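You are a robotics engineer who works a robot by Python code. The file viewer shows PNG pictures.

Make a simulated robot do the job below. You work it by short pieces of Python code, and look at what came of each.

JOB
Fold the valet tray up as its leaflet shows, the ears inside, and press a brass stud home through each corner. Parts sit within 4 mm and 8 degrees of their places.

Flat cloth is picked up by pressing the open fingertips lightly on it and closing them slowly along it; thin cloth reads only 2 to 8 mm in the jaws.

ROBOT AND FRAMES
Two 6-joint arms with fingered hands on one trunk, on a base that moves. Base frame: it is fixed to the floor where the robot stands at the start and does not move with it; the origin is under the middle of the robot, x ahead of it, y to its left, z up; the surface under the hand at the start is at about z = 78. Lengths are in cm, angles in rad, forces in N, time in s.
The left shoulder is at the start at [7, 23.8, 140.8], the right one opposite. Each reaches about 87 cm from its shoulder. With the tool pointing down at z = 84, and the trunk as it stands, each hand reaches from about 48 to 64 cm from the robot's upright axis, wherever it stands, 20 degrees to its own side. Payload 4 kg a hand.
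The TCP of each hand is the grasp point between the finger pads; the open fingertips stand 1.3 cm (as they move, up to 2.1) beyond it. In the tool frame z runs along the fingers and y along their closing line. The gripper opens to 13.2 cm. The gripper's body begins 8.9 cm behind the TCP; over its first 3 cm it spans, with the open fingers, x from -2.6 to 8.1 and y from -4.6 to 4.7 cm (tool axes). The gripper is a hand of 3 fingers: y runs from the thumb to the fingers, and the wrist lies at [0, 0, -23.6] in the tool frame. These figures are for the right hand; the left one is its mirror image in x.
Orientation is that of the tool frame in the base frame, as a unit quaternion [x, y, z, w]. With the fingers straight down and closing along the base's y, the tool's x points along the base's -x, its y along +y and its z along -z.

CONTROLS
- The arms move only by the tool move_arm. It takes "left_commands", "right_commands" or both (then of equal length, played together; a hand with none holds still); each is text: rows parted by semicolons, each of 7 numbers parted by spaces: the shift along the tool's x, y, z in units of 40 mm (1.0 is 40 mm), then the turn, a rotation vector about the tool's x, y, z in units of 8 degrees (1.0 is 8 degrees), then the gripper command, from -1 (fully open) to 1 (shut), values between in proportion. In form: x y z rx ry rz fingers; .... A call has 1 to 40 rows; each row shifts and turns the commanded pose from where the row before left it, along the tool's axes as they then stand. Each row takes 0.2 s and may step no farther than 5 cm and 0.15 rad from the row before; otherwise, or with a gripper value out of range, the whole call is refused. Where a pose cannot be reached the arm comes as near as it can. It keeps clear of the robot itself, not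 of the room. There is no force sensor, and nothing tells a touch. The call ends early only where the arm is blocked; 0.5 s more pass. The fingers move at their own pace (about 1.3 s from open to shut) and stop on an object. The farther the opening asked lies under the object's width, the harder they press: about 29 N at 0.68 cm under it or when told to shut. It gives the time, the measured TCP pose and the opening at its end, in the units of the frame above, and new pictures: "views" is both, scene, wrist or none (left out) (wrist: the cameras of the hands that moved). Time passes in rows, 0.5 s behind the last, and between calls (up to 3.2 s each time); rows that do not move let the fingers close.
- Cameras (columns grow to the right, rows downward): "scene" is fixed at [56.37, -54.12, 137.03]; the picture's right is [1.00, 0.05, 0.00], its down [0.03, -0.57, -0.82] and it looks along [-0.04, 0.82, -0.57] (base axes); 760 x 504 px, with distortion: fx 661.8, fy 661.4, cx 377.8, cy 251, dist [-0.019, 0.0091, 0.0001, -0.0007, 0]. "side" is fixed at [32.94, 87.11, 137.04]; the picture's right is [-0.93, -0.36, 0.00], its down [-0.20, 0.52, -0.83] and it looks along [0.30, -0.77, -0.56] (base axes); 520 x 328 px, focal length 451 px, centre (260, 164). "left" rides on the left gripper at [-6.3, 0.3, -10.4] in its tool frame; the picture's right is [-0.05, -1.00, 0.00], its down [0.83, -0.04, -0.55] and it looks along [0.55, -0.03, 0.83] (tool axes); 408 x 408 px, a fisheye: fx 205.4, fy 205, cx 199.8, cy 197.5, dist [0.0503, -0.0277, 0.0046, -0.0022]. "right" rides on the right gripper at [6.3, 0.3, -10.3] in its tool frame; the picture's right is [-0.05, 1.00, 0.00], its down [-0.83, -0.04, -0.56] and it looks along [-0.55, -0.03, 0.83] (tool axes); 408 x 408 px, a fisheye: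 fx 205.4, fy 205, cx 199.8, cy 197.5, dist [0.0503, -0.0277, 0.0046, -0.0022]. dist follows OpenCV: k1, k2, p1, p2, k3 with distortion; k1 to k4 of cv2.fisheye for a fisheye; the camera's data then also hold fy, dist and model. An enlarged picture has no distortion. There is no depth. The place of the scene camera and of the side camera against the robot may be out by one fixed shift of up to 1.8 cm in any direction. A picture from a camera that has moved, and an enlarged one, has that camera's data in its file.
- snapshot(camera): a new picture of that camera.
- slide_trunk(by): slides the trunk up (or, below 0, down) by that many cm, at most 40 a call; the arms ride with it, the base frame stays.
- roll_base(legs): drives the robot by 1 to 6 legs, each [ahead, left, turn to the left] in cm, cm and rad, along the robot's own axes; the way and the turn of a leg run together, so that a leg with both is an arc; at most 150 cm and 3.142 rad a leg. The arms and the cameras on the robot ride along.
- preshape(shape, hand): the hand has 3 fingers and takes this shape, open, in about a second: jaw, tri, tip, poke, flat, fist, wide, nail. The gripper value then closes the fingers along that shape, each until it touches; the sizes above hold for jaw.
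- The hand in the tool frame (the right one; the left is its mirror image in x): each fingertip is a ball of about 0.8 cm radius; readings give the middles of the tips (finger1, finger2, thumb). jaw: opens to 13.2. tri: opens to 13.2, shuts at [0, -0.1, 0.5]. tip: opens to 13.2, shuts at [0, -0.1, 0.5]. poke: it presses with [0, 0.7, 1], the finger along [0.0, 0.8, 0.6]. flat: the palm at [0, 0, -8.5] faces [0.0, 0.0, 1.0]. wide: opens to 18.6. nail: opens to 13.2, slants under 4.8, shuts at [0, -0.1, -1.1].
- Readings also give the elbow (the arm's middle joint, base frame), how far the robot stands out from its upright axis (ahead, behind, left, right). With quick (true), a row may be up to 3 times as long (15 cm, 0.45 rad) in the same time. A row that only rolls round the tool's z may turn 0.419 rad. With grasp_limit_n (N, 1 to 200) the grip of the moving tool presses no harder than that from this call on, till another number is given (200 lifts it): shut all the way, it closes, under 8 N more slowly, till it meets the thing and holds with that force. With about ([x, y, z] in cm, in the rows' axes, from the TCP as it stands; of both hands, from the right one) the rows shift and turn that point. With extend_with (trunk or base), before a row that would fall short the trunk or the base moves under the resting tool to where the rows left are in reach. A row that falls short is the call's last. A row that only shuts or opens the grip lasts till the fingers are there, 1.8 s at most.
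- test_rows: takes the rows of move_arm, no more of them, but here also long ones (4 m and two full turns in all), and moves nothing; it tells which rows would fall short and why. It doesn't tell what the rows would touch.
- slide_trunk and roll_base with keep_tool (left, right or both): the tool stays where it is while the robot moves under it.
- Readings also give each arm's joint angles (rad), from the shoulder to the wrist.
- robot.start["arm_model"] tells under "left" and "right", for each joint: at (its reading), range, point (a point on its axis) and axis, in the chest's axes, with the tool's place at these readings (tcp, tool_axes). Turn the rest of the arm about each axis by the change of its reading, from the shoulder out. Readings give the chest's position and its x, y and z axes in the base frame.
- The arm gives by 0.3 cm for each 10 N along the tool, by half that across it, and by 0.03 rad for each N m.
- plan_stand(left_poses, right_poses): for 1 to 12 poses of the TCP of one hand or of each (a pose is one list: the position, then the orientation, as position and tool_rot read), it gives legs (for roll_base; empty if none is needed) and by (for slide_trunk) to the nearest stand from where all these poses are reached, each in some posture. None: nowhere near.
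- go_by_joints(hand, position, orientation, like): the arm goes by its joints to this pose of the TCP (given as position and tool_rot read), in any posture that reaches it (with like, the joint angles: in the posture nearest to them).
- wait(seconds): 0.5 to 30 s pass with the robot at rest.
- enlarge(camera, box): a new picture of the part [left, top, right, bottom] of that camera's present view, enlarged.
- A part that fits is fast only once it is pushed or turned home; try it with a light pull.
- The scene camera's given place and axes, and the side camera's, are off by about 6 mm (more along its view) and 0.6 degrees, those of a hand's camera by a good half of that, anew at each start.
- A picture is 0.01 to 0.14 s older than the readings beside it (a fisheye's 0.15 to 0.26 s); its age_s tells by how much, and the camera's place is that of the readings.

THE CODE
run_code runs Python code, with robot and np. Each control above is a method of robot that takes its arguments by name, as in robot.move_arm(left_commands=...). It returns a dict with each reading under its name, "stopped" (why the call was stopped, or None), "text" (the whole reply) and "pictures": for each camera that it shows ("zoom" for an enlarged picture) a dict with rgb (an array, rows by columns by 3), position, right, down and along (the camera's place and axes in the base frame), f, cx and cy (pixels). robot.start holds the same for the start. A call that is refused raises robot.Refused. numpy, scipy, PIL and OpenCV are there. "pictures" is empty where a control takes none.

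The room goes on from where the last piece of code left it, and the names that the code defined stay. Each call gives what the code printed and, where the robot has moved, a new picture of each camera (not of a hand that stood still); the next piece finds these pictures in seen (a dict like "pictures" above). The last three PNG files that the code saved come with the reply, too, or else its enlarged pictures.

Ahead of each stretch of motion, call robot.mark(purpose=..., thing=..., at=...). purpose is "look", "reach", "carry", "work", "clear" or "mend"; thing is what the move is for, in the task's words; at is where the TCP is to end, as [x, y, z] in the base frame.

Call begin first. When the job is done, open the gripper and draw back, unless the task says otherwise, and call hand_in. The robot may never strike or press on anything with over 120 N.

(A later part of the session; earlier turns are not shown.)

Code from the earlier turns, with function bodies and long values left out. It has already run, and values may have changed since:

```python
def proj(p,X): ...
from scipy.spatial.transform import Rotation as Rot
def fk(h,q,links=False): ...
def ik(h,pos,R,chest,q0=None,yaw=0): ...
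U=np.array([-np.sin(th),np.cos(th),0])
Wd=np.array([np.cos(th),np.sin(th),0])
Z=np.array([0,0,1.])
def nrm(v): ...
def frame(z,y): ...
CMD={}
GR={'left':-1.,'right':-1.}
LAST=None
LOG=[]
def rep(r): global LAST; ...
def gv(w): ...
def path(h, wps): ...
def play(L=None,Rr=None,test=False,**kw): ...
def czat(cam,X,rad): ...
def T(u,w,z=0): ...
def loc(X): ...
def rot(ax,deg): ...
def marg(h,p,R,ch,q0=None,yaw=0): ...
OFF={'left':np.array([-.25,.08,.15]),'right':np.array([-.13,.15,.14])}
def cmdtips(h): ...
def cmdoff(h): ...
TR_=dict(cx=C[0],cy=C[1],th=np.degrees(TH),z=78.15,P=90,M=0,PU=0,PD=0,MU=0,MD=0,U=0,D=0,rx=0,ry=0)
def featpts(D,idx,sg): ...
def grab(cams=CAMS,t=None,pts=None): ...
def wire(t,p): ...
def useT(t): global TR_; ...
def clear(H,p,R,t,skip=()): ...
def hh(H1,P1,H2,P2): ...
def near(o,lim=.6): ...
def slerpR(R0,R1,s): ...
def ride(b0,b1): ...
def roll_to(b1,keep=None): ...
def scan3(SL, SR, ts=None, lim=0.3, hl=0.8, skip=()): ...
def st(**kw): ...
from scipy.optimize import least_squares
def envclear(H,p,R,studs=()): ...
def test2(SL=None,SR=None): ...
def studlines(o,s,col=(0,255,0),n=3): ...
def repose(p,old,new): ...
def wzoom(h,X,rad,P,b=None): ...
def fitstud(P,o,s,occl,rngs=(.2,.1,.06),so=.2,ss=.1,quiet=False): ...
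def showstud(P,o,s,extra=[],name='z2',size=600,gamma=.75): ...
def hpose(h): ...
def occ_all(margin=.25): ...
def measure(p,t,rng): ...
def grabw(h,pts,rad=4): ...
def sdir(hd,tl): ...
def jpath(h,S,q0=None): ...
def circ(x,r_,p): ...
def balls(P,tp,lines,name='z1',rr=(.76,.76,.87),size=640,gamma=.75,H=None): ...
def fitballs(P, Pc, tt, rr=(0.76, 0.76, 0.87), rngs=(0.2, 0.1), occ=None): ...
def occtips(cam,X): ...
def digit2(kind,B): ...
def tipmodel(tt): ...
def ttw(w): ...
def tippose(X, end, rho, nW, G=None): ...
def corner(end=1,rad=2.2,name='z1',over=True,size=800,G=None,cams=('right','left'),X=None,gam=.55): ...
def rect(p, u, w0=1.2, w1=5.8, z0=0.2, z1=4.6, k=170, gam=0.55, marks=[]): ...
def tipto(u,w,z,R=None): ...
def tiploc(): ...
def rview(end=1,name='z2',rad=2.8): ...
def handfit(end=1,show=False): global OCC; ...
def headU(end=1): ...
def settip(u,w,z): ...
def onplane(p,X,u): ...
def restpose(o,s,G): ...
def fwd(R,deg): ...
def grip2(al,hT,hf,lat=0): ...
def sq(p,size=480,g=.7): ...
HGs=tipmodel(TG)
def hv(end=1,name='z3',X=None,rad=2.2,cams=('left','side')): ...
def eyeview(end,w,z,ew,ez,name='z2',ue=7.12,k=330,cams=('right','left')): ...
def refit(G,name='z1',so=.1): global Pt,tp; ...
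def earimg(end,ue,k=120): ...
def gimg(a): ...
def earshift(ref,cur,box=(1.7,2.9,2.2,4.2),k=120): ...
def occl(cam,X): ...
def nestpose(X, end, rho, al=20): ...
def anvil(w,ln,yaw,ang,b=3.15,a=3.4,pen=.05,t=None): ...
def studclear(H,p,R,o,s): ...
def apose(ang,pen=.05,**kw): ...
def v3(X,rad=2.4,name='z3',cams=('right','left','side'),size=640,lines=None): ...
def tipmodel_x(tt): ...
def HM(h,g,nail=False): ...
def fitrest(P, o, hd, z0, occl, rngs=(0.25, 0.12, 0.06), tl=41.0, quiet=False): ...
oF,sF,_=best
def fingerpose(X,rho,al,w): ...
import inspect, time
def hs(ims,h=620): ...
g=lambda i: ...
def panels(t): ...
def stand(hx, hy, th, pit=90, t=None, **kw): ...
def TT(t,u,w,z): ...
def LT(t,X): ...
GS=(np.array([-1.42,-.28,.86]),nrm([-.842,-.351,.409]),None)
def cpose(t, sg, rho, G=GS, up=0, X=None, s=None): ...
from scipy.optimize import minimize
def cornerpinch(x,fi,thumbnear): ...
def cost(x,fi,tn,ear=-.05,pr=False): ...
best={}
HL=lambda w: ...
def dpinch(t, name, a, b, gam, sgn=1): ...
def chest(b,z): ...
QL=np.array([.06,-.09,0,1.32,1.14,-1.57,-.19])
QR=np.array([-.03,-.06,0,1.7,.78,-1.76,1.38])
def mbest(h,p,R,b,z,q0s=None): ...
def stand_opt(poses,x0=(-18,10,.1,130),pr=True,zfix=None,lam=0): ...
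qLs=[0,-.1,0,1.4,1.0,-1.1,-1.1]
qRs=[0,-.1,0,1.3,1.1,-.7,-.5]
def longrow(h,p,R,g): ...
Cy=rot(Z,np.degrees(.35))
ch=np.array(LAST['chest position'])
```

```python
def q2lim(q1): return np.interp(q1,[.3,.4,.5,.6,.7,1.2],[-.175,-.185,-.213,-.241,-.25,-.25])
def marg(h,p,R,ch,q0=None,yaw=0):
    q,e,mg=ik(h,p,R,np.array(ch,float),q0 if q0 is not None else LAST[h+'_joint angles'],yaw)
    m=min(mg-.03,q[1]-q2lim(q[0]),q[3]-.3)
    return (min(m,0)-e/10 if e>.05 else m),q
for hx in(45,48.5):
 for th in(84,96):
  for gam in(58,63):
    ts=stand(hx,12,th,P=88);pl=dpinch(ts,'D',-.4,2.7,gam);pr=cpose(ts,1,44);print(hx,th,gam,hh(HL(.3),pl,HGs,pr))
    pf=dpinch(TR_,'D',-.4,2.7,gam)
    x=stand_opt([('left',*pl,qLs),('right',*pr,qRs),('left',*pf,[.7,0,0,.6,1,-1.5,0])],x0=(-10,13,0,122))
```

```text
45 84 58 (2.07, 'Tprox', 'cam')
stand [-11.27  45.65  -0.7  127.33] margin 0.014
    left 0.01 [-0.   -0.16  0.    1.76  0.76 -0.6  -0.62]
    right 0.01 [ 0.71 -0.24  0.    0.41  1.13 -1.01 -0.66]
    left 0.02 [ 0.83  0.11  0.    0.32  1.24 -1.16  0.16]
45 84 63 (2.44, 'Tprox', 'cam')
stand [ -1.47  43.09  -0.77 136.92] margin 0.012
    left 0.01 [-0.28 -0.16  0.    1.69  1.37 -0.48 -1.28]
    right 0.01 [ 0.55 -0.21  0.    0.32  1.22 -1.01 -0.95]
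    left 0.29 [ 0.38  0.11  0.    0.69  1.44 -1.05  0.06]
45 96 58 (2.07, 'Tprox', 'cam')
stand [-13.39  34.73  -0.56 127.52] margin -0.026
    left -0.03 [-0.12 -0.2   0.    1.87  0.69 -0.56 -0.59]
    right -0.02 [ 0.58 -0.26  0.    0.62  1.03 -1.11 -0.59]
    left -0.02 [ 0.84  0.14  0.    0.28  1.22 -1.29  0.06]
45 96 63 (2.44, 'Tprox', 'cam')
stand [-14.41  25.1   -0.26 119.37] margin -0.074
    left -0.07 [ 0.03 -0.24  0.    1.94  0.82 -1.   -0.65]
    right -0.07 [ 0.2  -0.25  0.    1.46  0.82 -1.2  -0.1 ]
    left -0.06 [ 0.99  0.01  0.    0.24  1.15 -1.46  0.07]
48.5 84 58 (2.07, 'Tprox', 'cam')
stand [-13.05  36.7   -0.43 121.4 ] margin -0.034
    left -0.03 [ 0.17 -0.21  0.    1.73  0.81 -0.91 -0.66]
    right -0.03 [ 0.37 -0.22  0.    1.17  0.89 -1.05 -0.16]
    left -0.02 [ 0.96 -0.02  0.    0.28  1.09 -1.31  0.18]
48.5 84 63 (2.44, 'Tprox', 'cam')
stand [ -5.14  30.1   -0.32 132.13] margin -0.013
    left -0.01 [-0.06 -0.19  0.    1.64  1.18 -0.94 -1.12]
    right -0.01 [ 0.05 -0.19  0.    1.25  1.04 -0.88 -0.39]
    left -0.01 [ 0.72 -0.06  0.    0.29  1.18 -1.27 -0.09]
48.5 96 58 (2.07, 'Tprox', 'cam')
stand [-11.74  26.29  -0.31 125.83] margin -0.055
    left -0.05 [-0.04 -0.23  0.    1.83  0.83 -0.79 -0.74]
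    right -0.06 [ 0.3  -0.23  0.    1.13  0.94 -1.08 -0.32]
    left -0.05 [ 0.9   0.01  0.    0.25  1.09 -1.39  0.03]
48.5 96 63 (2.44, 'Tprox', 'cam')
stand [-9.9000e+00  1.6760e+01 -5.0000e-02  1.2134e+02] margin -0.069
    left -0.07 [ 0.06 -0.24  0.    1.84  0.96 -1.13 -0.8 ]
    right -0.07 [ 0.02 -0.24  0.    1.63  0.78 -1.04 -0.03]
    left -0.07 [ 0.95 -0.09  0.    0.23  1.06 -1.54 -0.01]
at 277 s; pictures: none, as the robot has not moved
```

```python
def tiltpose(t,sg,x,G=GS,up=0,X=None):
    # x: rho, tilt of the stud toward the side wall, tilt toward the floor (deg); shank's root over X
    c,a,b,d=panels(t)['B'];s=nrm(-Z+np.tan(np.radians(x[1]))*sg*b-np.tan(np.radians(x[2]))*d)
    X=TT(t,7.12,sg*3.4,2.4) if X is None else X;return cpose(t,sg,x[0],G,up,X-.3*Z-.3*s,s)
def cmin(H,p,R,t,names=('P','M','B','D','PD','MD')): c=clear(H,p,R,t);return min(c[n][0] for n in names),c
ts=stand(48.5,12,90,P=90,M=90)
for sg in(1,-1):
    for tl in(0,4,8,12):
        bst=None
        for rho in range(36,60,3):
            for ph in([0] if tl==0 else range(0,360,45)):
                x=(rho,tl*np.cos(np.radians(ph)),tl*np.sin(np.radians(ph)));p,R=tiltpose(ts,sg,x,up=.15);m,c=cmin(HGs,p,R,ts);m2=min(c[n][0] for n in('PU','MU','U'))
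                if m2>0 and (bst is None or m>bst[0]): bst=(m,np.round(x,1),near(c,.35))
        print(sg,tl,bst)
```

```text
1 0 (-0.07, array([36.,  0.,  0.]), {'B': (0.34, 'f+1mid'), 'P': (-0.07, 'Tnail'), 'PU': (0.26, 'Tnail')})
1 4 (-0.04, array([45.,  4.,  0.]), {'B': (-0.03, 'f-1mid'), 'P': (-0.04, 'Tnail'), 'PU': (0.21, 'f-1ball')})
1 8 (0.04, array([48. ,  5.7,  5.7]), {'B': (0.04, 'f-1mid'), 'P': (0.05, 'Tnail'), 'PU': (0.28, 'f-1ball'), 'M': (0.32, 'f-1prox')})
1 12 (0.11, array([42., 12.,  0.]), {'B': (0.14, 'f-1mid'), 'P': (0.11, 'Tnail'), 'PU': (0.05, 'f-1ball'), 'M': (0.3, 'f-1prox'), 'U': (0.3, 'f-1ball')})
-1 0 (-0.11, array([48.,  0.,  0.]), {'B': (0.14, 'Tnail'), 'P': (-0.04, 'cam'), 'M': (-0.11, 'f+1mid'), 'MU': (0.26, 'f-1ball')})
-1 4 (0.04, array([45. ,  2.8,  2.8]), {'B': (0.24, 'Tnail'), 'P': (0.33, 'Tprox'), 'M': (0.04, 'f+1mid'), 'MU': (0.26, 'f-1ball')})
-1 8 (0.14, array([45. ,  5.7,  5.7]), {'B': (0.3, 'Tnail'), 'P': (0.27, 'Tprox'), 'PU': (0.27, 'Tprox'), 'M': (0.14, 'f-1nail'), 'MU': (0.25, 'f-1ball')})
-1 12 (0.06, array([51.,  0., 12.]), {'P': (0.06, 'Tprox'), 'M': (0.1, 'f+1mid'), 'MU': (0.02, 'f-1ball'), 'U': (0.29, 'f-1ball')})
at 277 s; pictures: none, as the robot has not moved
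```

```python
def thumbpose(X,w,psi,lam,pit):
    # right thumb's ball at X; fingers toward the far end, turned psi to the right; hand leaning lam to the right and pit toward the fingers' side
    y=-U*np.cos(np.radians(psi))-Wd*np.sin(np.radians(psi));R=frame(-Z,y);R=R@rot(np.array([0,1.,0]),lam)@rot(np.array([1.,0,0]),pit)
    return X-R@ttw(w)[2],R
p,R=thumbpose(T(6.5,4.4,1),9,20,15,3);print(loc(ttw(9)@R.T+p),loc(p-23.6*R[:,2]))
res=[]
for w in(8,10,12):
  H=HM('right',gv(w))
  for psi in(10,20,30,40):
    for lam in(8,16,24):
      for pit in(-6,-4,-2,0):
        cs=[clear(H,*thumbpose(T(*x,1.02),w,psi,lam,pit),TR_) for x in((6.6,3.3),(6.55,4.4),(4.2,4.3))]
        ear=min(c['PU'][0] for c in cs);oth=min(v[0] for c in cs for k,v in c.items() if k not in('PU','B'));fl=min(c['B'][0] for c in cs)
        if fl>.08 and oth>.05: res.append((round(ear,2),round(oth,2),w,psi,lam,pit))
for r_ in sorted(res)[::-1][:14]:
    p,R=thumbpose(T(6.55,4.4,1.02),*r_[2:]);print(r_,mbest('right',p,R,(-2.07,6.92,.35),128.7))
```

```text
[[-4.03  1.98  0.69]
 [-3.23 -0.2   0.07]
 [ 6.5   4.4   1.  ]] [ 2.31 -3.65 23.89]
(-0.77, 0.09, 10, 30, 8, -4) (-0.67, array([-0.09, -0.4 ,  0.  ,  1.87, -0.22, -1.68,  0.89]))
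(-0.82, 0.07, 10, 20, 8, -6) (-0.7, array([-0.07, -0.4 ,  0.  ,  1.86, -0.21, -1.67,  0.72]))
(-0.86, 0.1, 10, 30, 8, -6) (-0.73, array([-0.1 , -0.4 ,  0.  ,  1.88, -0.23, -1.67,  0.88]))
(-0.87, 0.09, 8, 20, 8, -2) (-0.65, array([-0.07, -0.4 ,  0.  ,  1.83, -0.18, -1.7 ,  0.73]))
(-0.9, 0.1, 8, 10, 16, -4) (-0.56, array([-0.15, -0.4 ,  0.  ,  1.9 , -0.08, -1.59,  0.53]))
(-0.91, 0.1, 8, 30, 8, -2) (-0.67, array([-0.09, -0.4 ,  0.  ,  1.86, -0.19, -1.7 ,  0.89]))
(-0.93, 0.09, 8, 20, 16, -2) (-0.56, array([-0.17, -0.4 ,  0.  ,  1.92, -0.09, -1.58,  0.69]))
(-0.96, 0.1, 8, 20, 8, -4) (-0.7, array([-0.08, -0.4 ,  0.  ,  1.85, -0.18, -1.69,  0.73]))
(-0.99, 0.08, 8, 10, 16, -6) (-0.61, array([-0.17, -0.4 ,  0.  ,  1.92, -0.08, -1.56,  0.52]))
(-1.0, 0.11, 8, 30, 8, -4) (-0.73, array([-0.1 , -0.4 ,  0.  ,  1.87, -0.2 , -1.69,  0.89]))
(-1.0, 0.1, 8, 30, 16, -2) (-0.62, array([-0.21, -0.4 ,  0.  ,  1.96, -0.1 , -1.55,  0.84]))
(-1.0, 0.1, 8, 30, 8, -6) (-0.79, array([-0.11, -0.4 ,  0.  ,  1.88, -0.21, -1.67,  0.88]))
(-1.0, 0.1, 8, 10, 8, -6) (-0.73, array([-0.07, -0.4 ,  0.  ,  1.84, -0.17, -1.67,  0.56]))
(-1.0, 0.09, 8, 30, 16, -4) (-0.67, array([-0.22, -0.4 ,  0.  ,  1.97, -0.11, -1.54,  0.83]))
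at 277 s; pictures: none, as the robot has not moved
```

```python
H=HM('right',-1);print([(str(t),H[0][H[2]==t][[0,-1]].round(2).tolist()) for t in('Tball','Tdist','Tmid','Tprox','Tnail')])
def thumbpose(X,psi,lean,tilt,w=13.2):
    # fingers toward -W turned psi toward the far end; hand leaning away from the near end by lean, fingers raised by tilt
    R=rot(Z,psi)@frame(-Z,-Wd);R=R@rot(np.array([0,1.,0]),-lean)@rot(np.array([1.,0,0]),-tilt);return X-R@ttw(w)[2],R
for psi in(0,12,22):
  for lean in(0,6,12):
    for tilt in(0,1):
        p,R=thumbpose(T(6.55,4.4,1.0),psi,lean,tilt)
        if lean==12 and tilt==1: print(loc(ttw(13.2)@R.T+p).tolist(),loc(p-23.6*R[:,2]))
        print(psi,lean,tilt,[{k:v[0] for k,v in near(clear(H,*thumbpose(T(*x,1.0),psi,lean,tilt),TR_),.2).items()} for x in((6.65,3.3),(6.6,4.4),(3.5,4.3),(2.5,3.3))])
```

```text
[('Tball', [[0.0, -7.54, 0.42], [0.0, -7.54, 0.42]]), ('Tdist', [[0.0, -7.53, -0.11], [0.0, -7.5, -1.7]]), ('Tmid', [[0.0, -7.5, -1.7], [0.0, -7.2, -5.5]]), ('Tprox', [[0.0, -7.2, -5.5], [0.0, -3.0, -9.1]]), ('Tnail', [[-0.38, -8.42, 0.85], [0.38, -8.48, 0.1]])]
0 0 0 [{'B': 0.13, 'PU': -0.04}, {'B': 0.13, 'P': 0.11, 'PU': -0.2}, {'B': 0.13}, {'B': 0.13}]
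0 0 1 [{'B': 0.13, 'PU': -0.05}, {'B': 0.13, 'P': 0.1, 'PU': -0.21}, {'B': 0.13}, {'B': 0.13}]
0 6 0 [{'B': 0.13, 'PU': 0.04}, {'B': 0.13, 'P': 0.11, 'PU': -0.13}, {'B': 0.13}, {'B': 0.13}]
0 6 1 [{'B': 0.13, 'PU': 0.04}, {'B': 0.13, 'P': 0.1, 'PU': -0.13}, {'B': 0.13}, {'B': 0.13}]
0 12 0 [{'B': 0.13, 'PU': 0.04}, {'B': 0.13, 'P': 0.1, 'PU': -0.13}, {'B': 0.13, 'table': 0.11}, {'B': 0.13, 'table': 0.11}]
[[5.34, -10.54, 0.93], [7.69, -10.54, 1.43], [6.55, 4.4, 1.0]] [ 1.53 -2.72 24.62]
0 12 1 [{'B': 0.13, 'PU': 0.04}, {'B': 0.13, 'P': 0.09, 'PU': -0.13}, {'B': 0.13, 'P': 0.19}, {'B': 0.13}]
12 0 0 [{'B': 0.13, 'PU': -0.03}, {'B': 0.13, 'P': 0.05, 'PU': -0.2}, {'B': 0.13, 'P': 0.15}, {'B': 0.13}]
12 0 1 [{'B': 0.13, 'PU': -0.05}, {'B': 0.13, 'P': 0.04, 'PU': -0.21}, {'B': 0.13, 'P': 0.14}, {'B': 0.13}]
12 6 0 [{'B': 0.13, 'PU': 0.04}, {'B': 0.13, 'P': 0.04, 'PU': -0.13}, {'B': 0.13, 'P': 0.14}, {'B': 0.13}]
12 6 1 [{'B': 0.13, 'PU': 0.04}, {'B': 0.13, 'P': 0.03, 'PU': -0.13}, {'B': 0.13, 'P': 0.13}, {'B': 0.13}]
12 12 0 [{'B': 0.13, 'PU': 0.04, 'table': 0.11}, {'B': 0.13, 'P': 0.03, 'PU': -0.13, 'table': 0.11}, {'B': 0.13, 'P': 0.13, 'table': 0.11}, {'B': 0.13, 'table': 0.11}]
[[2.26, -9.96, 0.93], [4.56, -10.45, 1.43], [6.55, 4.4, 1.0]] [ 0.16 -1.52 24.62]
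12 12 1 [{'B': 0.13, 'PU': 0.04}, {'B': 0.13, 'P': 0.03, 'PU': -0.13}, {'B': 0.13, 'P': 0.13}, {'B': 0.13}]
22 0 0 [{'B': 0.13, 'PU': -0.03}, {'B': 0.13, 'P': 0.03, 'PU': -0.19}, {'B': 0.13, 'P': 0.13}, {'B': 0.13}]
22 0 1 [{'B': 0.13, 'PU': -0.05}, {'B': 0.13, 'P': 0.03, 'PU': -0.21}, {'B': 0.13, 'P': 0.13}, {'B': 0.13}]
22 6 0 [{'B': 0.13, 'PU': 0.04}, {'B': 0.13, 'P': 0.02, 'PU': -0.13}, {'B': 0.13, 'P': 0.12}, {'B': 0.13}]
22 6 1 [{'B': 0.13, 'PU': 0.03}, {'B': 0.13, 'P': 0.01, 'PU': -0.13}, {'B': 0.13, 'P': 0.11}, {'B': 0.13}]
22 12 0 [{'B': 0.13, 'PU': 0.04, 'table': 0.11}, {'B': 0.13, 'P': 0.01, 'PU': -0.13, 'table': 0.11}, {'B': 0.13, 'P': 0.11, 'table': 0.11}, {'B': 0.13, 'table': 0.11}]
[[-0.17, -9.0, 0.93], [2.01, -9.88, 1.43], [6.55, 4.4, 1.0]] [-0.77 -0.32 24.62]
22 12 1 [{'B': 0.13, 'PU': 0.04}, {'B': 0.13, 'P': 0.0, 'PU': -0.13}, {'B': 0.13, 'P': 0.1}, {'B': 0.13}]
at 277 s; pictures: none, as the robot has not moved
```

```python
def wheelpose(o,s,fi,hg=.6,up=.0,w=1.1,al=0):
    # upright pinch across the head of a stud on its side, thumb and finger fi, the spare finger behind the head
    tt=ttw(w);v=nrm(tt[fi]-tt[2]);z=nrm(np.array([0,0,1.])-v*v[2]);q=np.cross(v,z);q*=np.sign(q[0])*(1 if fi==0 else -1)
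    st_=nrm(np.cos(np.radians(al))*q+np.sin(np.radians(al))*z);n=nrm(z-st_*(z@st_));m=nrm(-Z-s*(-Z@s))
    R=frame(s,m)@frame(st_,n).T;c=(tt[fi]+tt[2])/2+.055*v;return o-hg*s-up*m-R@c,R
PS=[('right',*thumbpose(T(6.6,4.4,1.),0,6,0),QR),('right',*thumbpose(T(2.5,3.3,1.),0,6,0),QR),('right',*thumbpose(T(6.6,3.3,6.),0,6,0),QR),
    ('right',*wheelpose(T(1.5,3,.78),sdir(45,90),0),[0,0,0,1.6,0,-1.7,.5]),('right',*wheelpose(T(1.5,3,6),sdir(45,90),0),[0,0,0,1.6,0,-1.7,.5]),
    ('right',*restpose(np.array([46,0,78.53]),sdir(-110,41),GS),[0,0,0,1.6,0,-1.7,.2])]
x=stand_opt(PS,x0=(-4,20,.35,128.7),zfix=128.7,lam=.004)
print(clear(HM('right',gv(1.8)),*wheelpose(T(1.5,3,.78),sdir(45,90),0,up=.2),TR_))
```

```text
stand [-21.41  40.68   0.48 128.7 ] margin 0.33
    right 0.6 [-0.3   1.07  0.    1.61  1.12 -1.38  2.19]
    right 0.5 [-0.11  0.98  0.    1.42  1.04 -1.48  2.04]
    right 0.48 [-0.64  1.57  0.    1.71  1.55 -1.02  2.29]
    right 0.48 [-0.08  0.84  0.    1.59  0.81 -1.5   1.69]
    right 0.44 [-0.11  0.99  0.    1.71  0.96 -1.54  1.79]
    right 0.44 [ 0.15  1.    0.    0.74  1.51 -1.2  -0.39]
{'B': (0.04, 'f-1nail'), 'P': (-0.65, 'Tmid'), 'PU': (1.83, 'Tmid'), 'PD': (6.46, 'f+1mid'), 'M': (2.41, 'f-1prox'), 'MU': (4.49, 'f-1dist'), 'MD': (5.82, 'f+1prox'), 'U': (3.35, 'Tnail'), 'D': (6.71, 'f+1mid'), 'table': (0.24, 'f-1nail')}
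at 277 s; pictures: none, as the robot has not moved
```

```python
def stand_tab(poses,bs,z):
    for b in bs: print(b,[round(float(marg(h,p,R,chest(b,z),np.array(q,float),b[2])[0]),2) for h,p,R,q in poses])
stand_tab(PS,[(-3,14,.35),(-4,18,.35),(-5,22,.35),(-6,22,.3),(-8,20,.3),(-2,12,.55),(-6,16,.45),(-6,26,.2),(-6,32,0)],128.7)
```

```text
(-3, 14, 0.35) [-0.18, -0.01, -0.29, -0.35, -0.45, 0.53]
(-4, 18, 0.35) [0.03, 0.01, -0.2, -0.15, -0.22, 0.58]
(-5, 22, 0.35) [0.02, 0.04, -0.16, 0.03, -0.04, 0.64]
(-6, 22, 0.3) [0.01, 0.01, -0.22, -0.03, -0.07, 0.7]
(-8, 20, 0.3) [0.01, 0.01, -0.25, -0.06, -0.1, 0.69]
(-2, 12, 0.55) [0.01, 0.04, -0.14, -0.15, -0.22, 0.4]
(-6, 16, 0.45) [0.02, 0.03, -0.2, -0.03, -0.07, 0.58]
(-6, 26, 0.2) [0.0, 0.01, -0.23, -0.02, -0.06, 0.66]
(-6, 32, 0) [0.0, 0.02, -0.26, -0.08, -0.11, 0.48]
at 277 s; pictures: none, as the robot has not moved
```

```python
for z in(134,139):
    print(z);stand_tab(PS,[(-3,14,.35),(-4,18,.35),(-5,22,.35),(-3,22,.35),(-6,22,.3),(-2,12,.55),(-2,16,.5),(-4,26,.2)],z)
b=(-4,22,.35)
for h,p,R,q in PS: print(marg(h,p,R,chest(b,137),np.array(q,float),b[2]))
```

```text
134
(-3, 14, 0.35) [-0.11, 0.02, -0.13, -0.23, -0.35, 0.61]
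(-4, 18, 0.35) [0.06, 0.18, 0.03, -0.1, -0.15, 0.73]
(-5, 22, 0.35) [0.19, 0.2, 0.05, 0.05, 0.03, 0.79]
(-3, 22, 0.35) [0.2, 0.2, 0.05, 0.02, -0.02, 0.73]
(-6, 22, 0.3) [0.18, 0.18, 0.02, 0.01, -0.03, 0.77]
(-2, 12, 0.55) [0.05, 0.21, 0.06, -0.09, -0.15, 0.56]
(-2, 16, 0.5) [0.14, 0.22, 0.07, -0.02, -0.07, 0.58]
(-4, 26, 0.2) [0.17, 0.17, 0.02, -0.02, -0.05, 0.74]
139
(-3, 14, 0.35) [-0.06, 0.05, -0.07, -0.17, -0.24, 0.54]
(-4, 18, 0.35) [0.08, 0.18, 0.1, -0.05, -0.1, 0.65]
(-5, 22, 0.35) [0.22, 0.31, 0.2, 0.07, 0.05, 0.75]
(-3, 22, 0.35) [0.2, 0.3, 0.21, 0.04, 0.01, 0.76]
(-6, 22, 0.3) [0.18, 0.26, 0.18, 0.03, 0.0, 0.68]
(-2, 12, 0.55) [0.07, 0.2, 0.09, -0.04, -0.09, 0.66]
(-2, 16, 0.5) [0.15, 0.27, 0.19, 0.01, -0.03, 0.66]
(-4, 26, 0.2) [0.17, 0.24, 0.18, 0.02, -0.02, 0.65]
(np.float64(0.2170002476119747), array([-0.29474983,  0.04200025,  0.        ,  1.88393373,  0.08736198,
       -1.68480116,  2.04874859]))
(np.float64(0.2876761529666112), array([-0.19671905,  0.13854249,  0.        ,  1.79321977,  0.18477032,
       -1.68945385,  2.0666461 ]))
(np.float64(0.14405588313867937), array([-0.31067791,  0.10152626,  0.        ,  2.05206751,  0.14997014,
       -1.83307412,  2.09141879]))
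(np.float64(0.04959633455179996), array([-0.18250072, -0.12540367,  0.        ,  1.77959973, -0.14761853,
       -1.58670007,  1.50877432]))
(np.float64(0.022397335486640357), array([-0.18013451, -0.15260266,  0.        ,  1.94085105, -0.17712963,
       -1.7469398 ,  1.47485919]))
(np.float64(0.8017163211204681), array([-0.28348798,  0.62671632,  0.        ,  1.61888521,  0.95701526,
       -1.02421523,  0.22999374]))
at 277 s; pictures: none, as the robot has not moved
```

```python
pL,RL=CMD['left'];pR,RR=CMD['right']
SL=path('left',[(3,pL-2.5*RL[:,2]+.5*U,None,None),(3,pL-6*RL[:,2]+.5*U,None,None)])
SR=path('right',[(3,pR+1.3*Z-.6*U-.6*Wd,None,None),(3,pR+2*Z-1.5*U-2*Wd,None,None)])
w_=scan3(SL,SR);print(w_)
up=[(SR[-1][0]+Z*k,RR,GR['right']) for k in(1,3,6)];upL=[(SL[-1][0]+Z*k,RL,GR['left']) for k in(1,3,6)];print(scan3(upL,up))
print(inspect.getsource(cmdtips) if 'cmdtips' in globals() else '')
if w_>0 and test2(SL,SR):
    robot.mark(purpose='mend',thing='stud',at=list(SR[-1][0]+9*Z));play(SL,SR)
    r=robot.slide_trunk(by=9)
    for h in('left','right'): CMD[h]=(CMD[h][0]+9*Z,CMD[h][1])
    rep(r);print(cmdoff('left'),cmdoff('right'))
```

```text
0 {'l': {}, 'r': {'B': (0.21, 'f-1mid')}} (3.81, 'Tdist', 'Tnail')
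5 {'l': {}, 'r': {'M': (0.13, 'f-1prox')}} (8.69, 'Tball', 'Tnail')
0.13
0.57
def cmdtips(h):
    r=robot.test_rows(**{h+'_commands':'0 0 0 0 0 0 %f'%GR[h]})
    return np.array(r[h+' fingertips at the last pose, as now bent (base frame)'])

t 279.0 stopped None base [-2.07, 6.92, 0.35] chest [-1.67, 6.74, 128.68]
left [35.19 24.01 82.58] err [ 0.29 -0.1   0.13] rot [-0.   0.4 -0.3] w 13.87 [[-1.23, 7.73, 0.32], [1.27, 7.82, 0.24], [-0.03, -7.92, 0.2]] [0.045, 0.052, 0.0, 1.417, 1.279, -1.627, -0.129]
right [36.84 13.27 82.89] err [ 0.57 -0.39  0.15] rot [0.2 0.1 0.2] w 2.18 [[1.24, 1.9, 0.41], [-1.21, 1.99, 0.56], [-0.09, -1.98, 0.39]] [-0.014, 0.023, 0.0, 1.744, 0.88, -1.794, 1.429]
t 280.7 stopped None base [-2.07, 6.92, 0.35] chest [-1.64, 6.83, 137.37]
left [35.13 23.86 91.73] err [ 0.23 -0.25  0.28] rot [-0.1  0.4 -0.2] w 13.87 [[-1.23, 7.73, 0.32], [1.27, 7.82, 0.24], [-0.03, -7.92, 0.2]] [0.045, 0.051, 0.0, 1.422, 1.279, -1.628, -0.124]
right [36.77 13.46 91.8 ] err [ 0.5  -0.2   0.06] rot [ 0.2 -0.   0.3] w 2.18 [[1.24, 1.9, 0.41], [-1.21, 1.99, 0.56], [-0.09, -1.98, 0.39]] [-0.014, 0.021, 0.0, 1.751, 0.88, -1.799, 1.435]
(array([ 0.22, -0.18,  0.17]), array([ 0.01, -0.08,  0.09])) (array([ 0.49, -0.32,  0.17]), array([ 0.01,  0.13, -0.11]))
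at 281 s; pictures: scene, right, left, side
```

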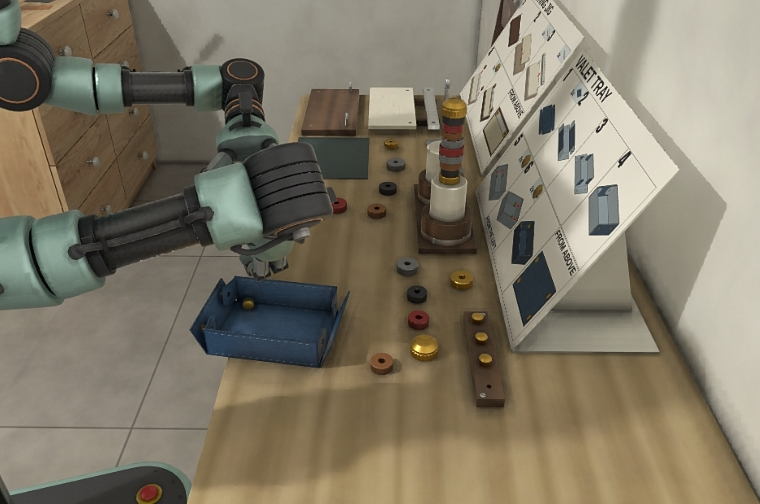

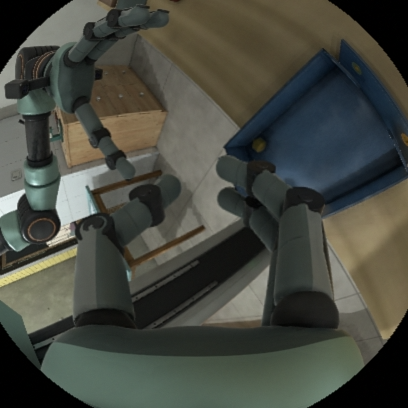

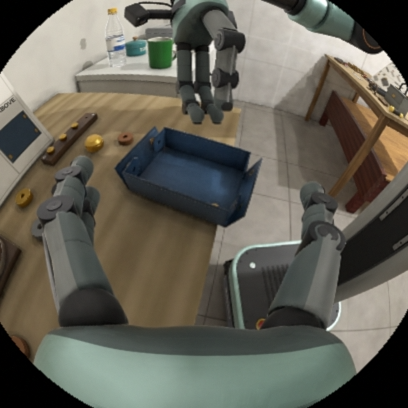

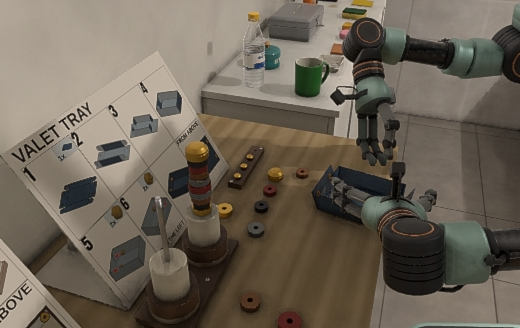

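```python
for h in('left','right'): OFF[h]=cmdoff(h)[0]
OCC=occ_all()
P=grab(cams=('scene','side'));P+=grabw('right',[T(a,b,2) for a in(6,-6) for b in(4,-4)])+grabw('left',[T(a,4,2) for a in(6,-6)])
t,Pq=fit2(P,['cx','cy','th','P','M','PU','PD','MU','MD','U','D'],rngs=(.3,.15,.08));useT(t)
ps=czat('scene',oF,2.5);pr=wzoom('right',oF,2.5,hpose('right'))
noocc=lambda c,X:np.zeros(len(X),bool)
o_,s_=fitstud([ps],np.array(oF),np.array(sF),noocc,so=.3,ss=.2);print(loc(o_),s_@U,s_@Wd,s_[2])
showstud([ps,pr],o_,s_,extra=wire(TR_,ps),size=800,gamma=.6)
```

```text
{'cx': 39.19, 'cy': 11.84, 'th': 83.65, 'P': 83.83, 'M': 90.9, 'PU': 79.35, 'PD': 79.7, 'MU': 86.05, 'MD': 89.07, 'U': 67.06, 'D': 69.61} {'P': 255, 'PU': 69, 'M': 339, 'MU': 25, 'U': 98, 'MD': 33, 'D': 136, 'PD': 17} med res mm 0.07 {'left': [-0.08, 0.06, 0.05], 'right': [0.18, -0.16, 0.34], 'scene': [0.01, 0.04, 0.02], 'side': [0.02, -0.01, -0.02]}
stud fit: shift [-0.02 -0.02  0.01] tilt deg [ 0.3 -0.9] res 0.005 [121]
[5.25 4.71 0.78] 0.3154571474205087 0.9488963587835467 -0.009082314057656778
at 281 s; pictures: scene, side, z2.png
```

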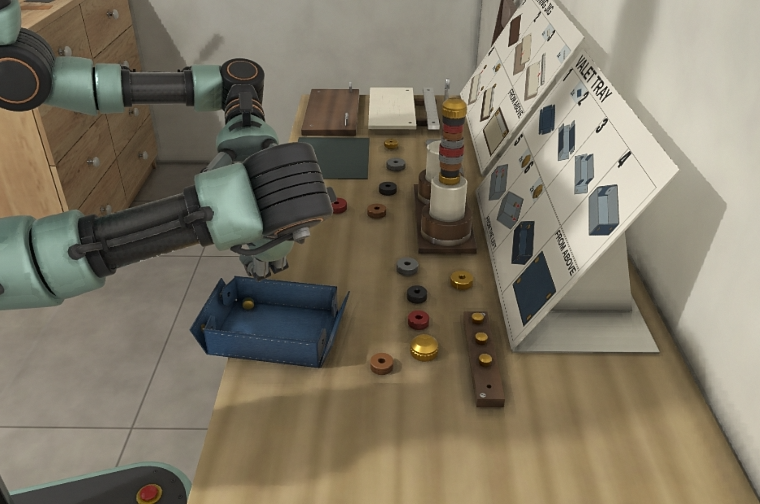

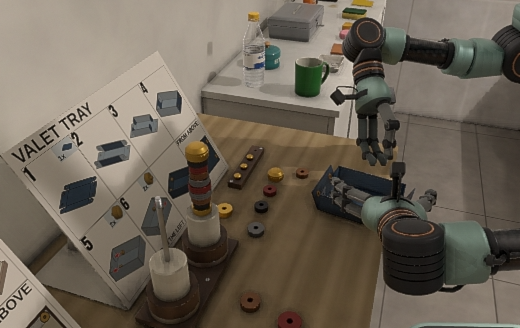

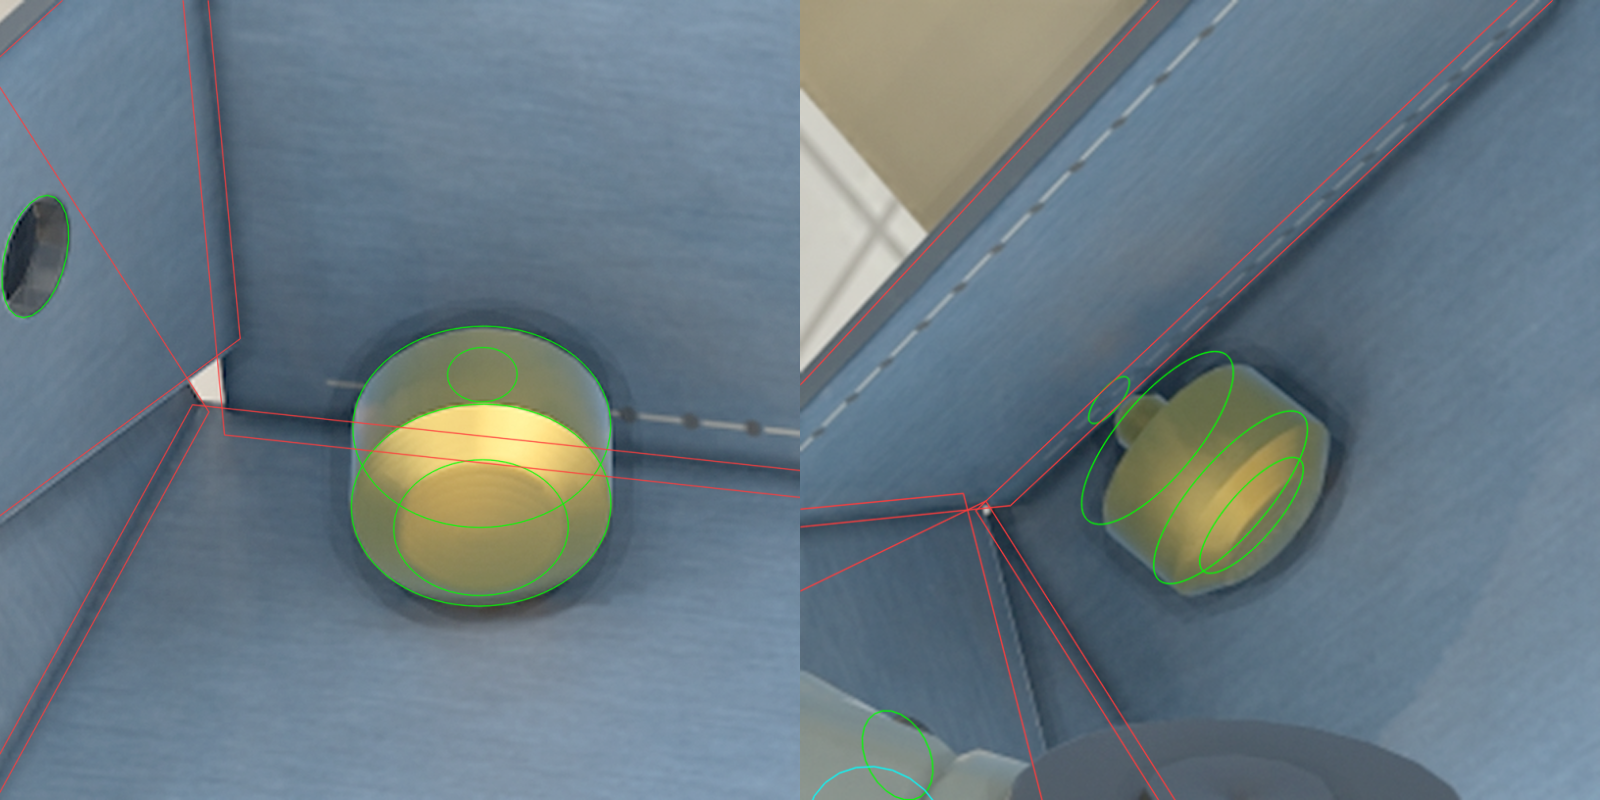

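```python
oF_,sF_=o_.copy(),nrm(s_*[1,1,0]);vF=nrm(np.cross(sF_,Z));vF*=np.sign(vF@U)
for ear in(.05,-.15,-.4):
    r_=minimize(cost,[50,10,.5,.5,3],args=(0,True,ear),method='Powell',bounds=[(0,80),(3,25),(.3,.55),(.4,.58),(-25,25)],options=dict(maxfev=700,xtol=.02,ftol=.003))
    cost(r_.x,0,True,ear,True);best[ear]=r_.x
    p,R,w,ang=cornerpinch(r_.x,0,True);print([mbest('right',p+dz*Z,R,(-5,22.5,.35),137.4,[[0,0,0,1.6,0,-1.7,.5]]) for dz in(0,3,6)])
```

```text
[55.23  9.68  0.51  0.53 12.31] w 0.66 ang [31. 34.] {'B': (0.03, 'f-1nail'), 'P': (0.1, 'f+1ball'), 'PU': (0.08, 'Tmid')} [[-0.2, 0.98, 0.0], [-0.89, -0.18, -0.43], [0.42, 0.09, -0.9]] (np.float64(-0.14124744073751944), array([ 0.16306561, -0.31624744,  0.        ,  1.2808671 , -0.00916398,
       -1.78144487,  0.76554768]))
[(0.1, array([ 0.06,  0.05,  0.  ,  1.48,  0.33, -1.88,  0.69])), (0.01, array([ 0.05,  0.05,  0.  ,  1.58,  0.35, -1.97,  0.73])), (-0.14, array([ 0.02,  0.08,  0.  ,  1.69,  0.4 , -2.01,  0.77]))]
[52.75 10.54  0.53  0.53  5.05] w 0.69 ang [30. 33.] {'B': (0.03, 'f+1nail'), 'P': (0.1, 'f+1ball'), 'PU': (-0.15, 'Tmid')} [[-0.14, 0.99, -0.08], [-0.92, -0.16, -0.35], [0.36, -0.03, -0.93]] (np.float64(-0.20970012926767317), array([ 0.1727455 , -0.38470013,  0.        ,  1.25771364, -0.20261937,
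       -1.78000027,  0.74448404]))
[(0.08, array([ 0.05, -0.03,  0.  ,  1.5 ,  0.11, -1.9 ,  0.64])), (-0.02, array([ 0.05, -0.03,  0.  ,  1.6 ,  0.11, -2.  ,  0.66])), (-0.21, array([ 0.01, -0.03,  0.  ,  1.72,  0.14, -2.01,  0.67]))]
[43.83 10.46  0.54  0.56  8.57] w 0.82 ang [26. 28.] {'B': (0.03, 'f-1nail'), 'P': (0.13, 'f+1ball'), 'PU': (-0.4, 'Tmid')} [[-0.15, 0.99, 0.01], [-0.94, -0.14, -0.31], [0.31, 0.06, -0.95]] (np.float64(-0.21299718088976227), array([ 0.08609314, -0.38799718,  0.        ,  1.37971257, -0.1799913 ,
       -1.72144467,  0.68998661]))
[(0.15, array([-0.02,  0.  ,  0.  ,  1.59,  0.2 , -1.83,  0.64])), (0.05, array([-0.02,  0.  ,  0.  ,  1.69,  0.2 , -1.92,  0.66])), (-0.05, array([-0.02,  0.  ,  0.  ,  1.78,  0.21, -2.01,  0.68]))]
at 281 s; pictures: none, as the robot has not moved
```

```python
bS=(-5,22.5,.35)
print(mbest('right',*hpose('right'),bS,137.4,[LAST['right_joint angles']]))
f=ride(np.array(LAST['robot x, y, heading']),np.array(bS));pl=f(*hpose('left'));print(pl[0],near(envclear(HM('left',GR['left']),*pl),3))
robot.mark(purpose='mend',thing='stud',at=list(hpose('right')[0]))
r=roll_to(bS,keep='right')
```

```text
(0.32, array([-0.1 ,  0.54,  0.  ,  1.69,  1.38, -1.65,  1.36]))
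[32.18858482 39.51187297 91.62289579] {}
t 284.3 stopped None base [-4.56, 21.81, 0.35] chest [-4.31, 22.1, 137.49]
left [32.39 39.42 91.59] err [-0.02  0.42  0.14] rot [-0.1  0.4 -0.2] w 13.87 [[-1.23, 7.73, 0.32], [1.27, 7.82, 0.24], [-0.03, -7.92, 0.2]] [0.045, 0.051, 0.0, 1.424, 1.279, -1.628, -0.122]
right [36.85 13.26 91.87] err [ 0.58 -0.4   0.13] rot [ 0.2 -0.   0.3] w 2.18 [[1.24, 1.9, 0.41], [-1.21, 1.99, 0.56], [-0.09, -1.98, 0.39]] [-0.11, 0.557, 0.0, 1.707, 1.395, -1.642, 1.358]
left [ 0.22 -0.18  0.17] (array([-0.06,  0.33,  0.13]), array([ 0.04,  0.08, -0.01]))
right [ 0.49 -0.32  0.17] (array([ 0.59, -0.49,  0.17]), array([-0.01,  0.09, -0.04]))
at 284 s; pictures: scene, left, side
```

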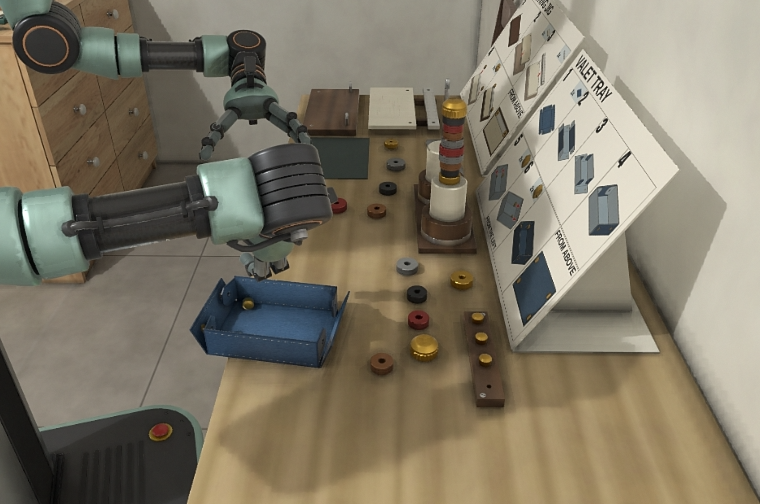

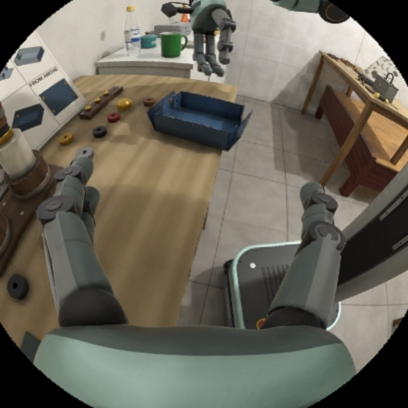

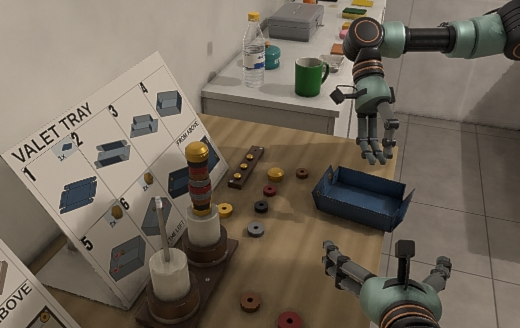

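```python
pP,RP,wP,_=cornerpinch(best[.05],0,True);gO=gv(wP+.6)
def cmdp(p,h='right'): return np.array(p)-OFF[h]
hov=pP+1.3*Z-.25*U
Rm=slerpR(CMD['right'][1],RP,.65) if True else None
S=path('right',[(8,cmdp(pP+5.5*Z-1.6*U-1.2*Wd),Rm,gO),(6,cmdp(hov),RP,gO),(1,None,None,None)])
print([m for m,q in jpath('right',S)]);w_=scan3(None,S);print(w_,[studclear(HM('right',g),p+OFF['right'],R,oF_,sF_)[0] for p,R,g in S[-4:]])
if w_>.1 and test2(None,S):
    robot.mark(purpose='mend',thing='stud',at=list(hov));play(None,S)
```

```text
[0.28, 0.23, 0.19, 0.15, 0.12, 0.09, 0.07, 0.05, 0.05, 0.05, 0.06, 0.06, 0.06, 0.06, 0.06]
13 {'r': {'P': (0.25, 'f+1ball')}} (17.08, 'f-1nail', 'cam')
14 {'r': {'P': (0.25, 'f+1ball')}} (17.08, 'f-1nail', 'cam')
0.25 [1.47, 1.01, 0.87, 0.87]
t 287.6 stopped None base [-4.56, 21.79, 0.35] chest [-4.31, 22.05, 137.49]
left [32.39 39.38 91.61] err [-0.02  0.38  0.16] rot [-0.1  0.3 -0.1] w 13.87 [[-1.23, 7.73, 0.32], [1.27, 7.82, 0.24], [-0.03, -7.92, 0.2]] [0.045, 0.051, 0.0, 1.424, 1.279, -1.628, -0.122]
right [35.22 15.89 81.59] err [ 0.62 -0.58  0.24] rot [ 0.1 -0.1  0.2] w 1.27 [[1.21, 1.37, 0.45], [-1.15, 1.48, 0.54], [0.03, -1.6, 0.34]] [0.044, 0.054, 0.0, 1.541, 0.34, -1.923, 0.709]
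at 288 s; pictures: scene, right, side
```

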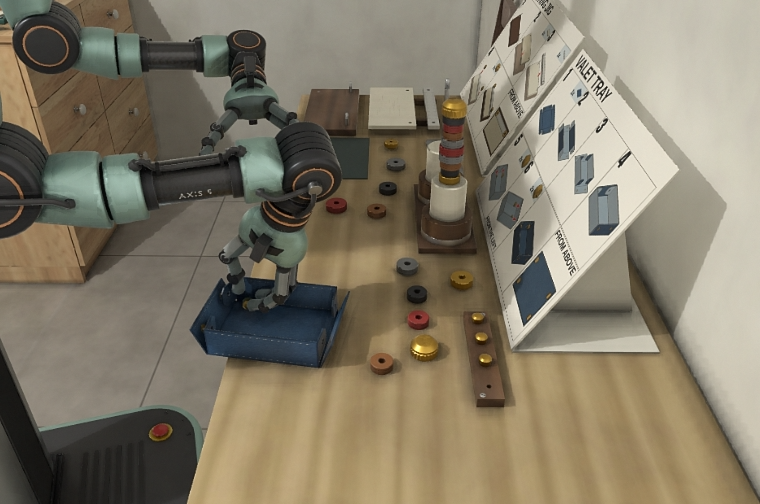

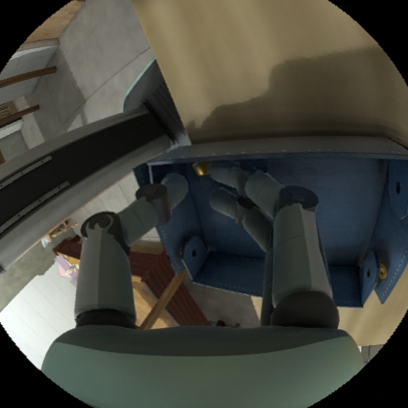

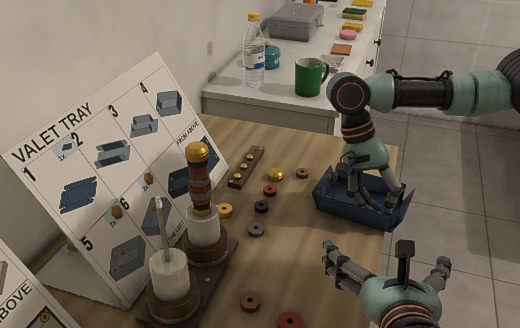

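```python
OFF['right']=cmdoff('right')[0];print(OFF['right'])
tt=np.array(LAST['right_fingertips']);Pc=hpose('right');X=(tt@Pc[1].T+Pc[0]).mean(0)
Pf=[czat('scene',X-.5*Z,3.)];dx=fitballs(Pf,Pc,tt);Pt=(Pc[0]+dx,Pc[1]);tp=tt@Pt[1].T+Pt[0]
Pf.append(wzoom('right',X-.5*Z,3.,Pt));balls(Pf,tp,studlines(oF_,sF_,n=4)+wire(TR_,Pf[1]),size=850,gamma=.6);print(loc(tp))
```

```text
[ 0.54 -0.51  0.17]
hand shift [-0.11  0.3  -0.2 ] res 0.027 63
[[3.36 4.9  2.08]
 [3.77 2.58 1.95]
 [6.18 4.27 3.45]]
at 288 s; pictures: scene, side, z1.png
```

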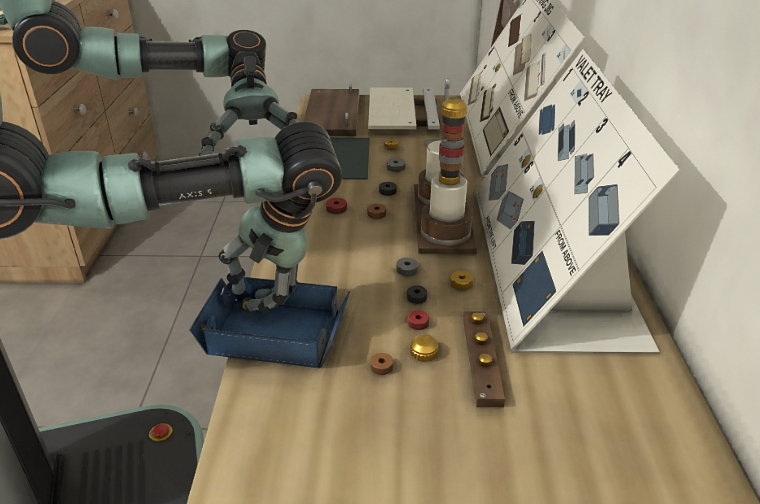

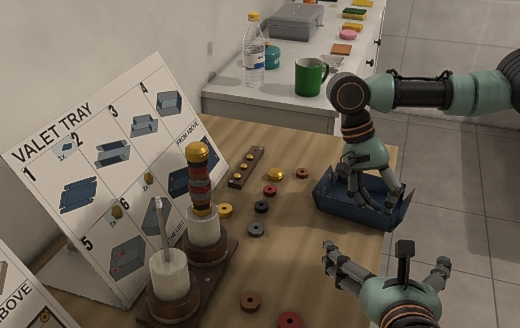

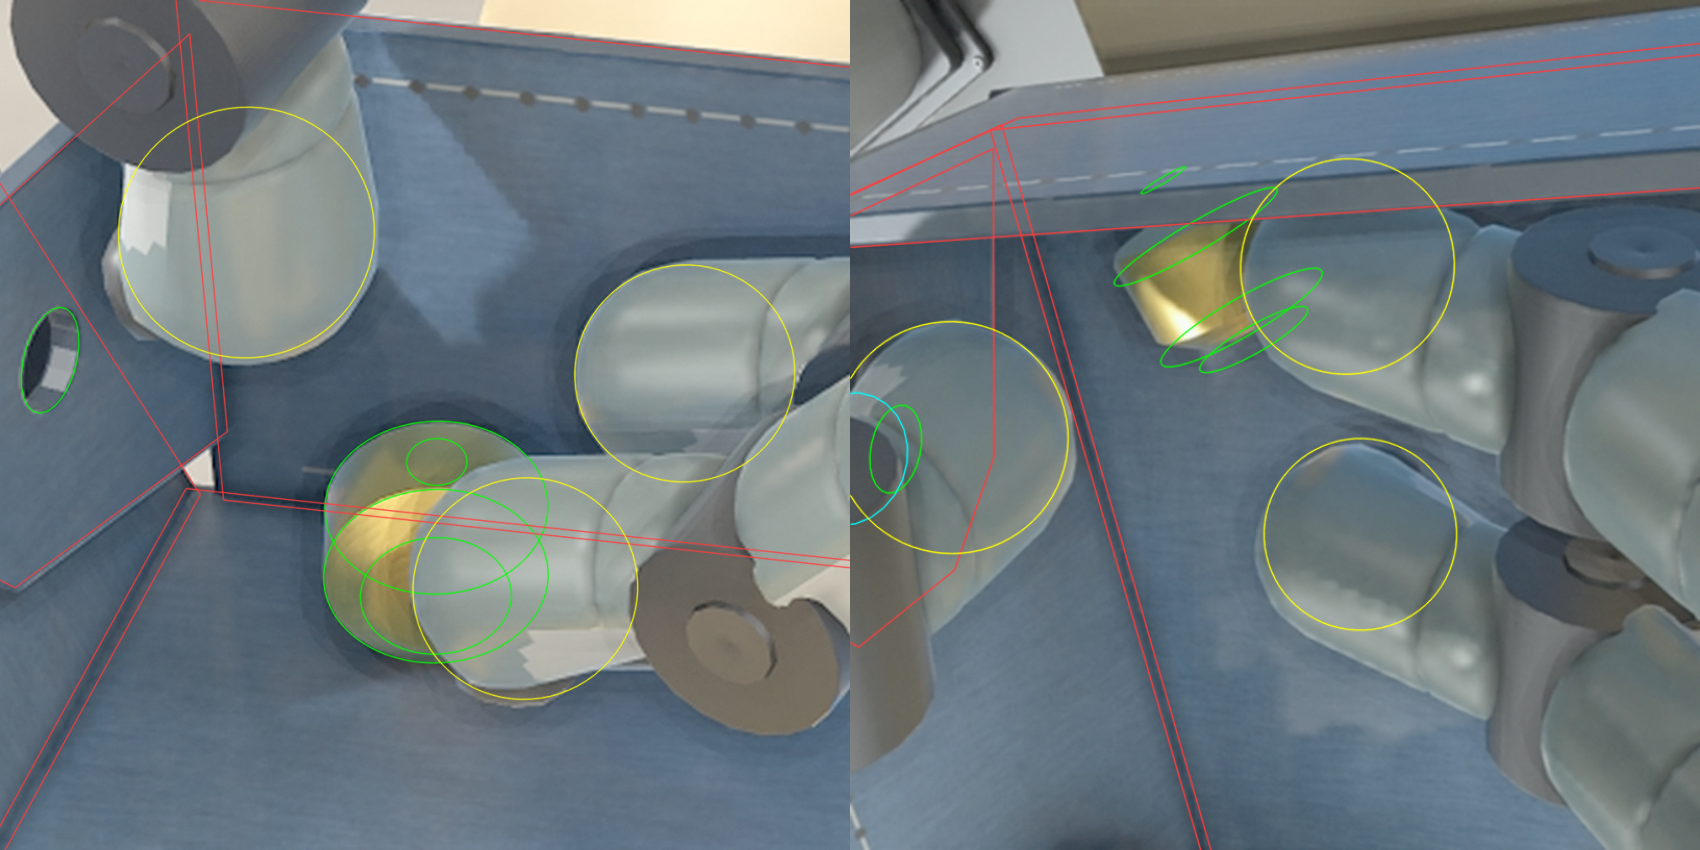

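```python
def handtray(h,t=None,pts=None,rngs=(.3,.15,.08),sp=.3,sr=.008,rad=4):
    # the hand's true pose from the tray's edges in its own camera (the tray is known)
    global OCC
    t=t or TR_;OCC=occ_all();Pc=hpose(h);P=grabw(h,pts if pts is not None else [TT(t,a,b,2) for a in(6,0,-6) for b in(4,-4)],rad);D=panels(t);x=np.zeros(6)
    po=lambda x:(Pc[0]+x[:3],Rot.from_rotvec(x[3:]).as_matrix()@Pc[1])
    for rng in rngs:
        M=[measure(repose(p,Pc,po(x)),t,rng) for p in P]
        def f(x):
            r=[]
            for p,m in zip(P,M):
                if len(m): X,_=featpts(D,m[:,0].astype(int),m[:,1]);r.append(((proj(repose(p,Pc,po(x)),X)-m[:,2:4])*m[:,4:6]).sum(1)/m[:,6])
            r=np.concatenate(r)/(rng/4);return np.r_[np.sign(r)*np.sqrt(np.log1p(r*r))*.4,x[:3]/sp,x[3:]/sr]
        s=least_squares(f,x,x_scale=[.1]*3+[.005]*3);x=s.x
    print(h,'shift',x[:3].round(2),'rot deg',np.degrees(x[3:]).round(2),'n',len(s.fun)-6,'res',np.median(abs(s.fun[:-6])).round(2));return po(x),[repose(p,Pc,po(x)) for p in P]
Pt,Pw=handtray('right');tp=tt@Pt[1].T+Pt[0];print(loc(tp))
Pf=[Pf[0],wzoom('right',X-.5*Z,3.,Pt)];balls(Pf,tp,studlines(oF_,sF_,n=4)+wire(TR_,Pf[1]),size=850,gamma=.6)
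```

```text
right shift [ 0.01  0.11 -0.  ] rot deg [0.16 0.28 0.06] n 352 res 0.29
[[3.22 4.73 2.27]
 [3.63 2.41 2.13]
 [6.04 4.09 3.65]]
at 288 s; pictures: z1.png
```

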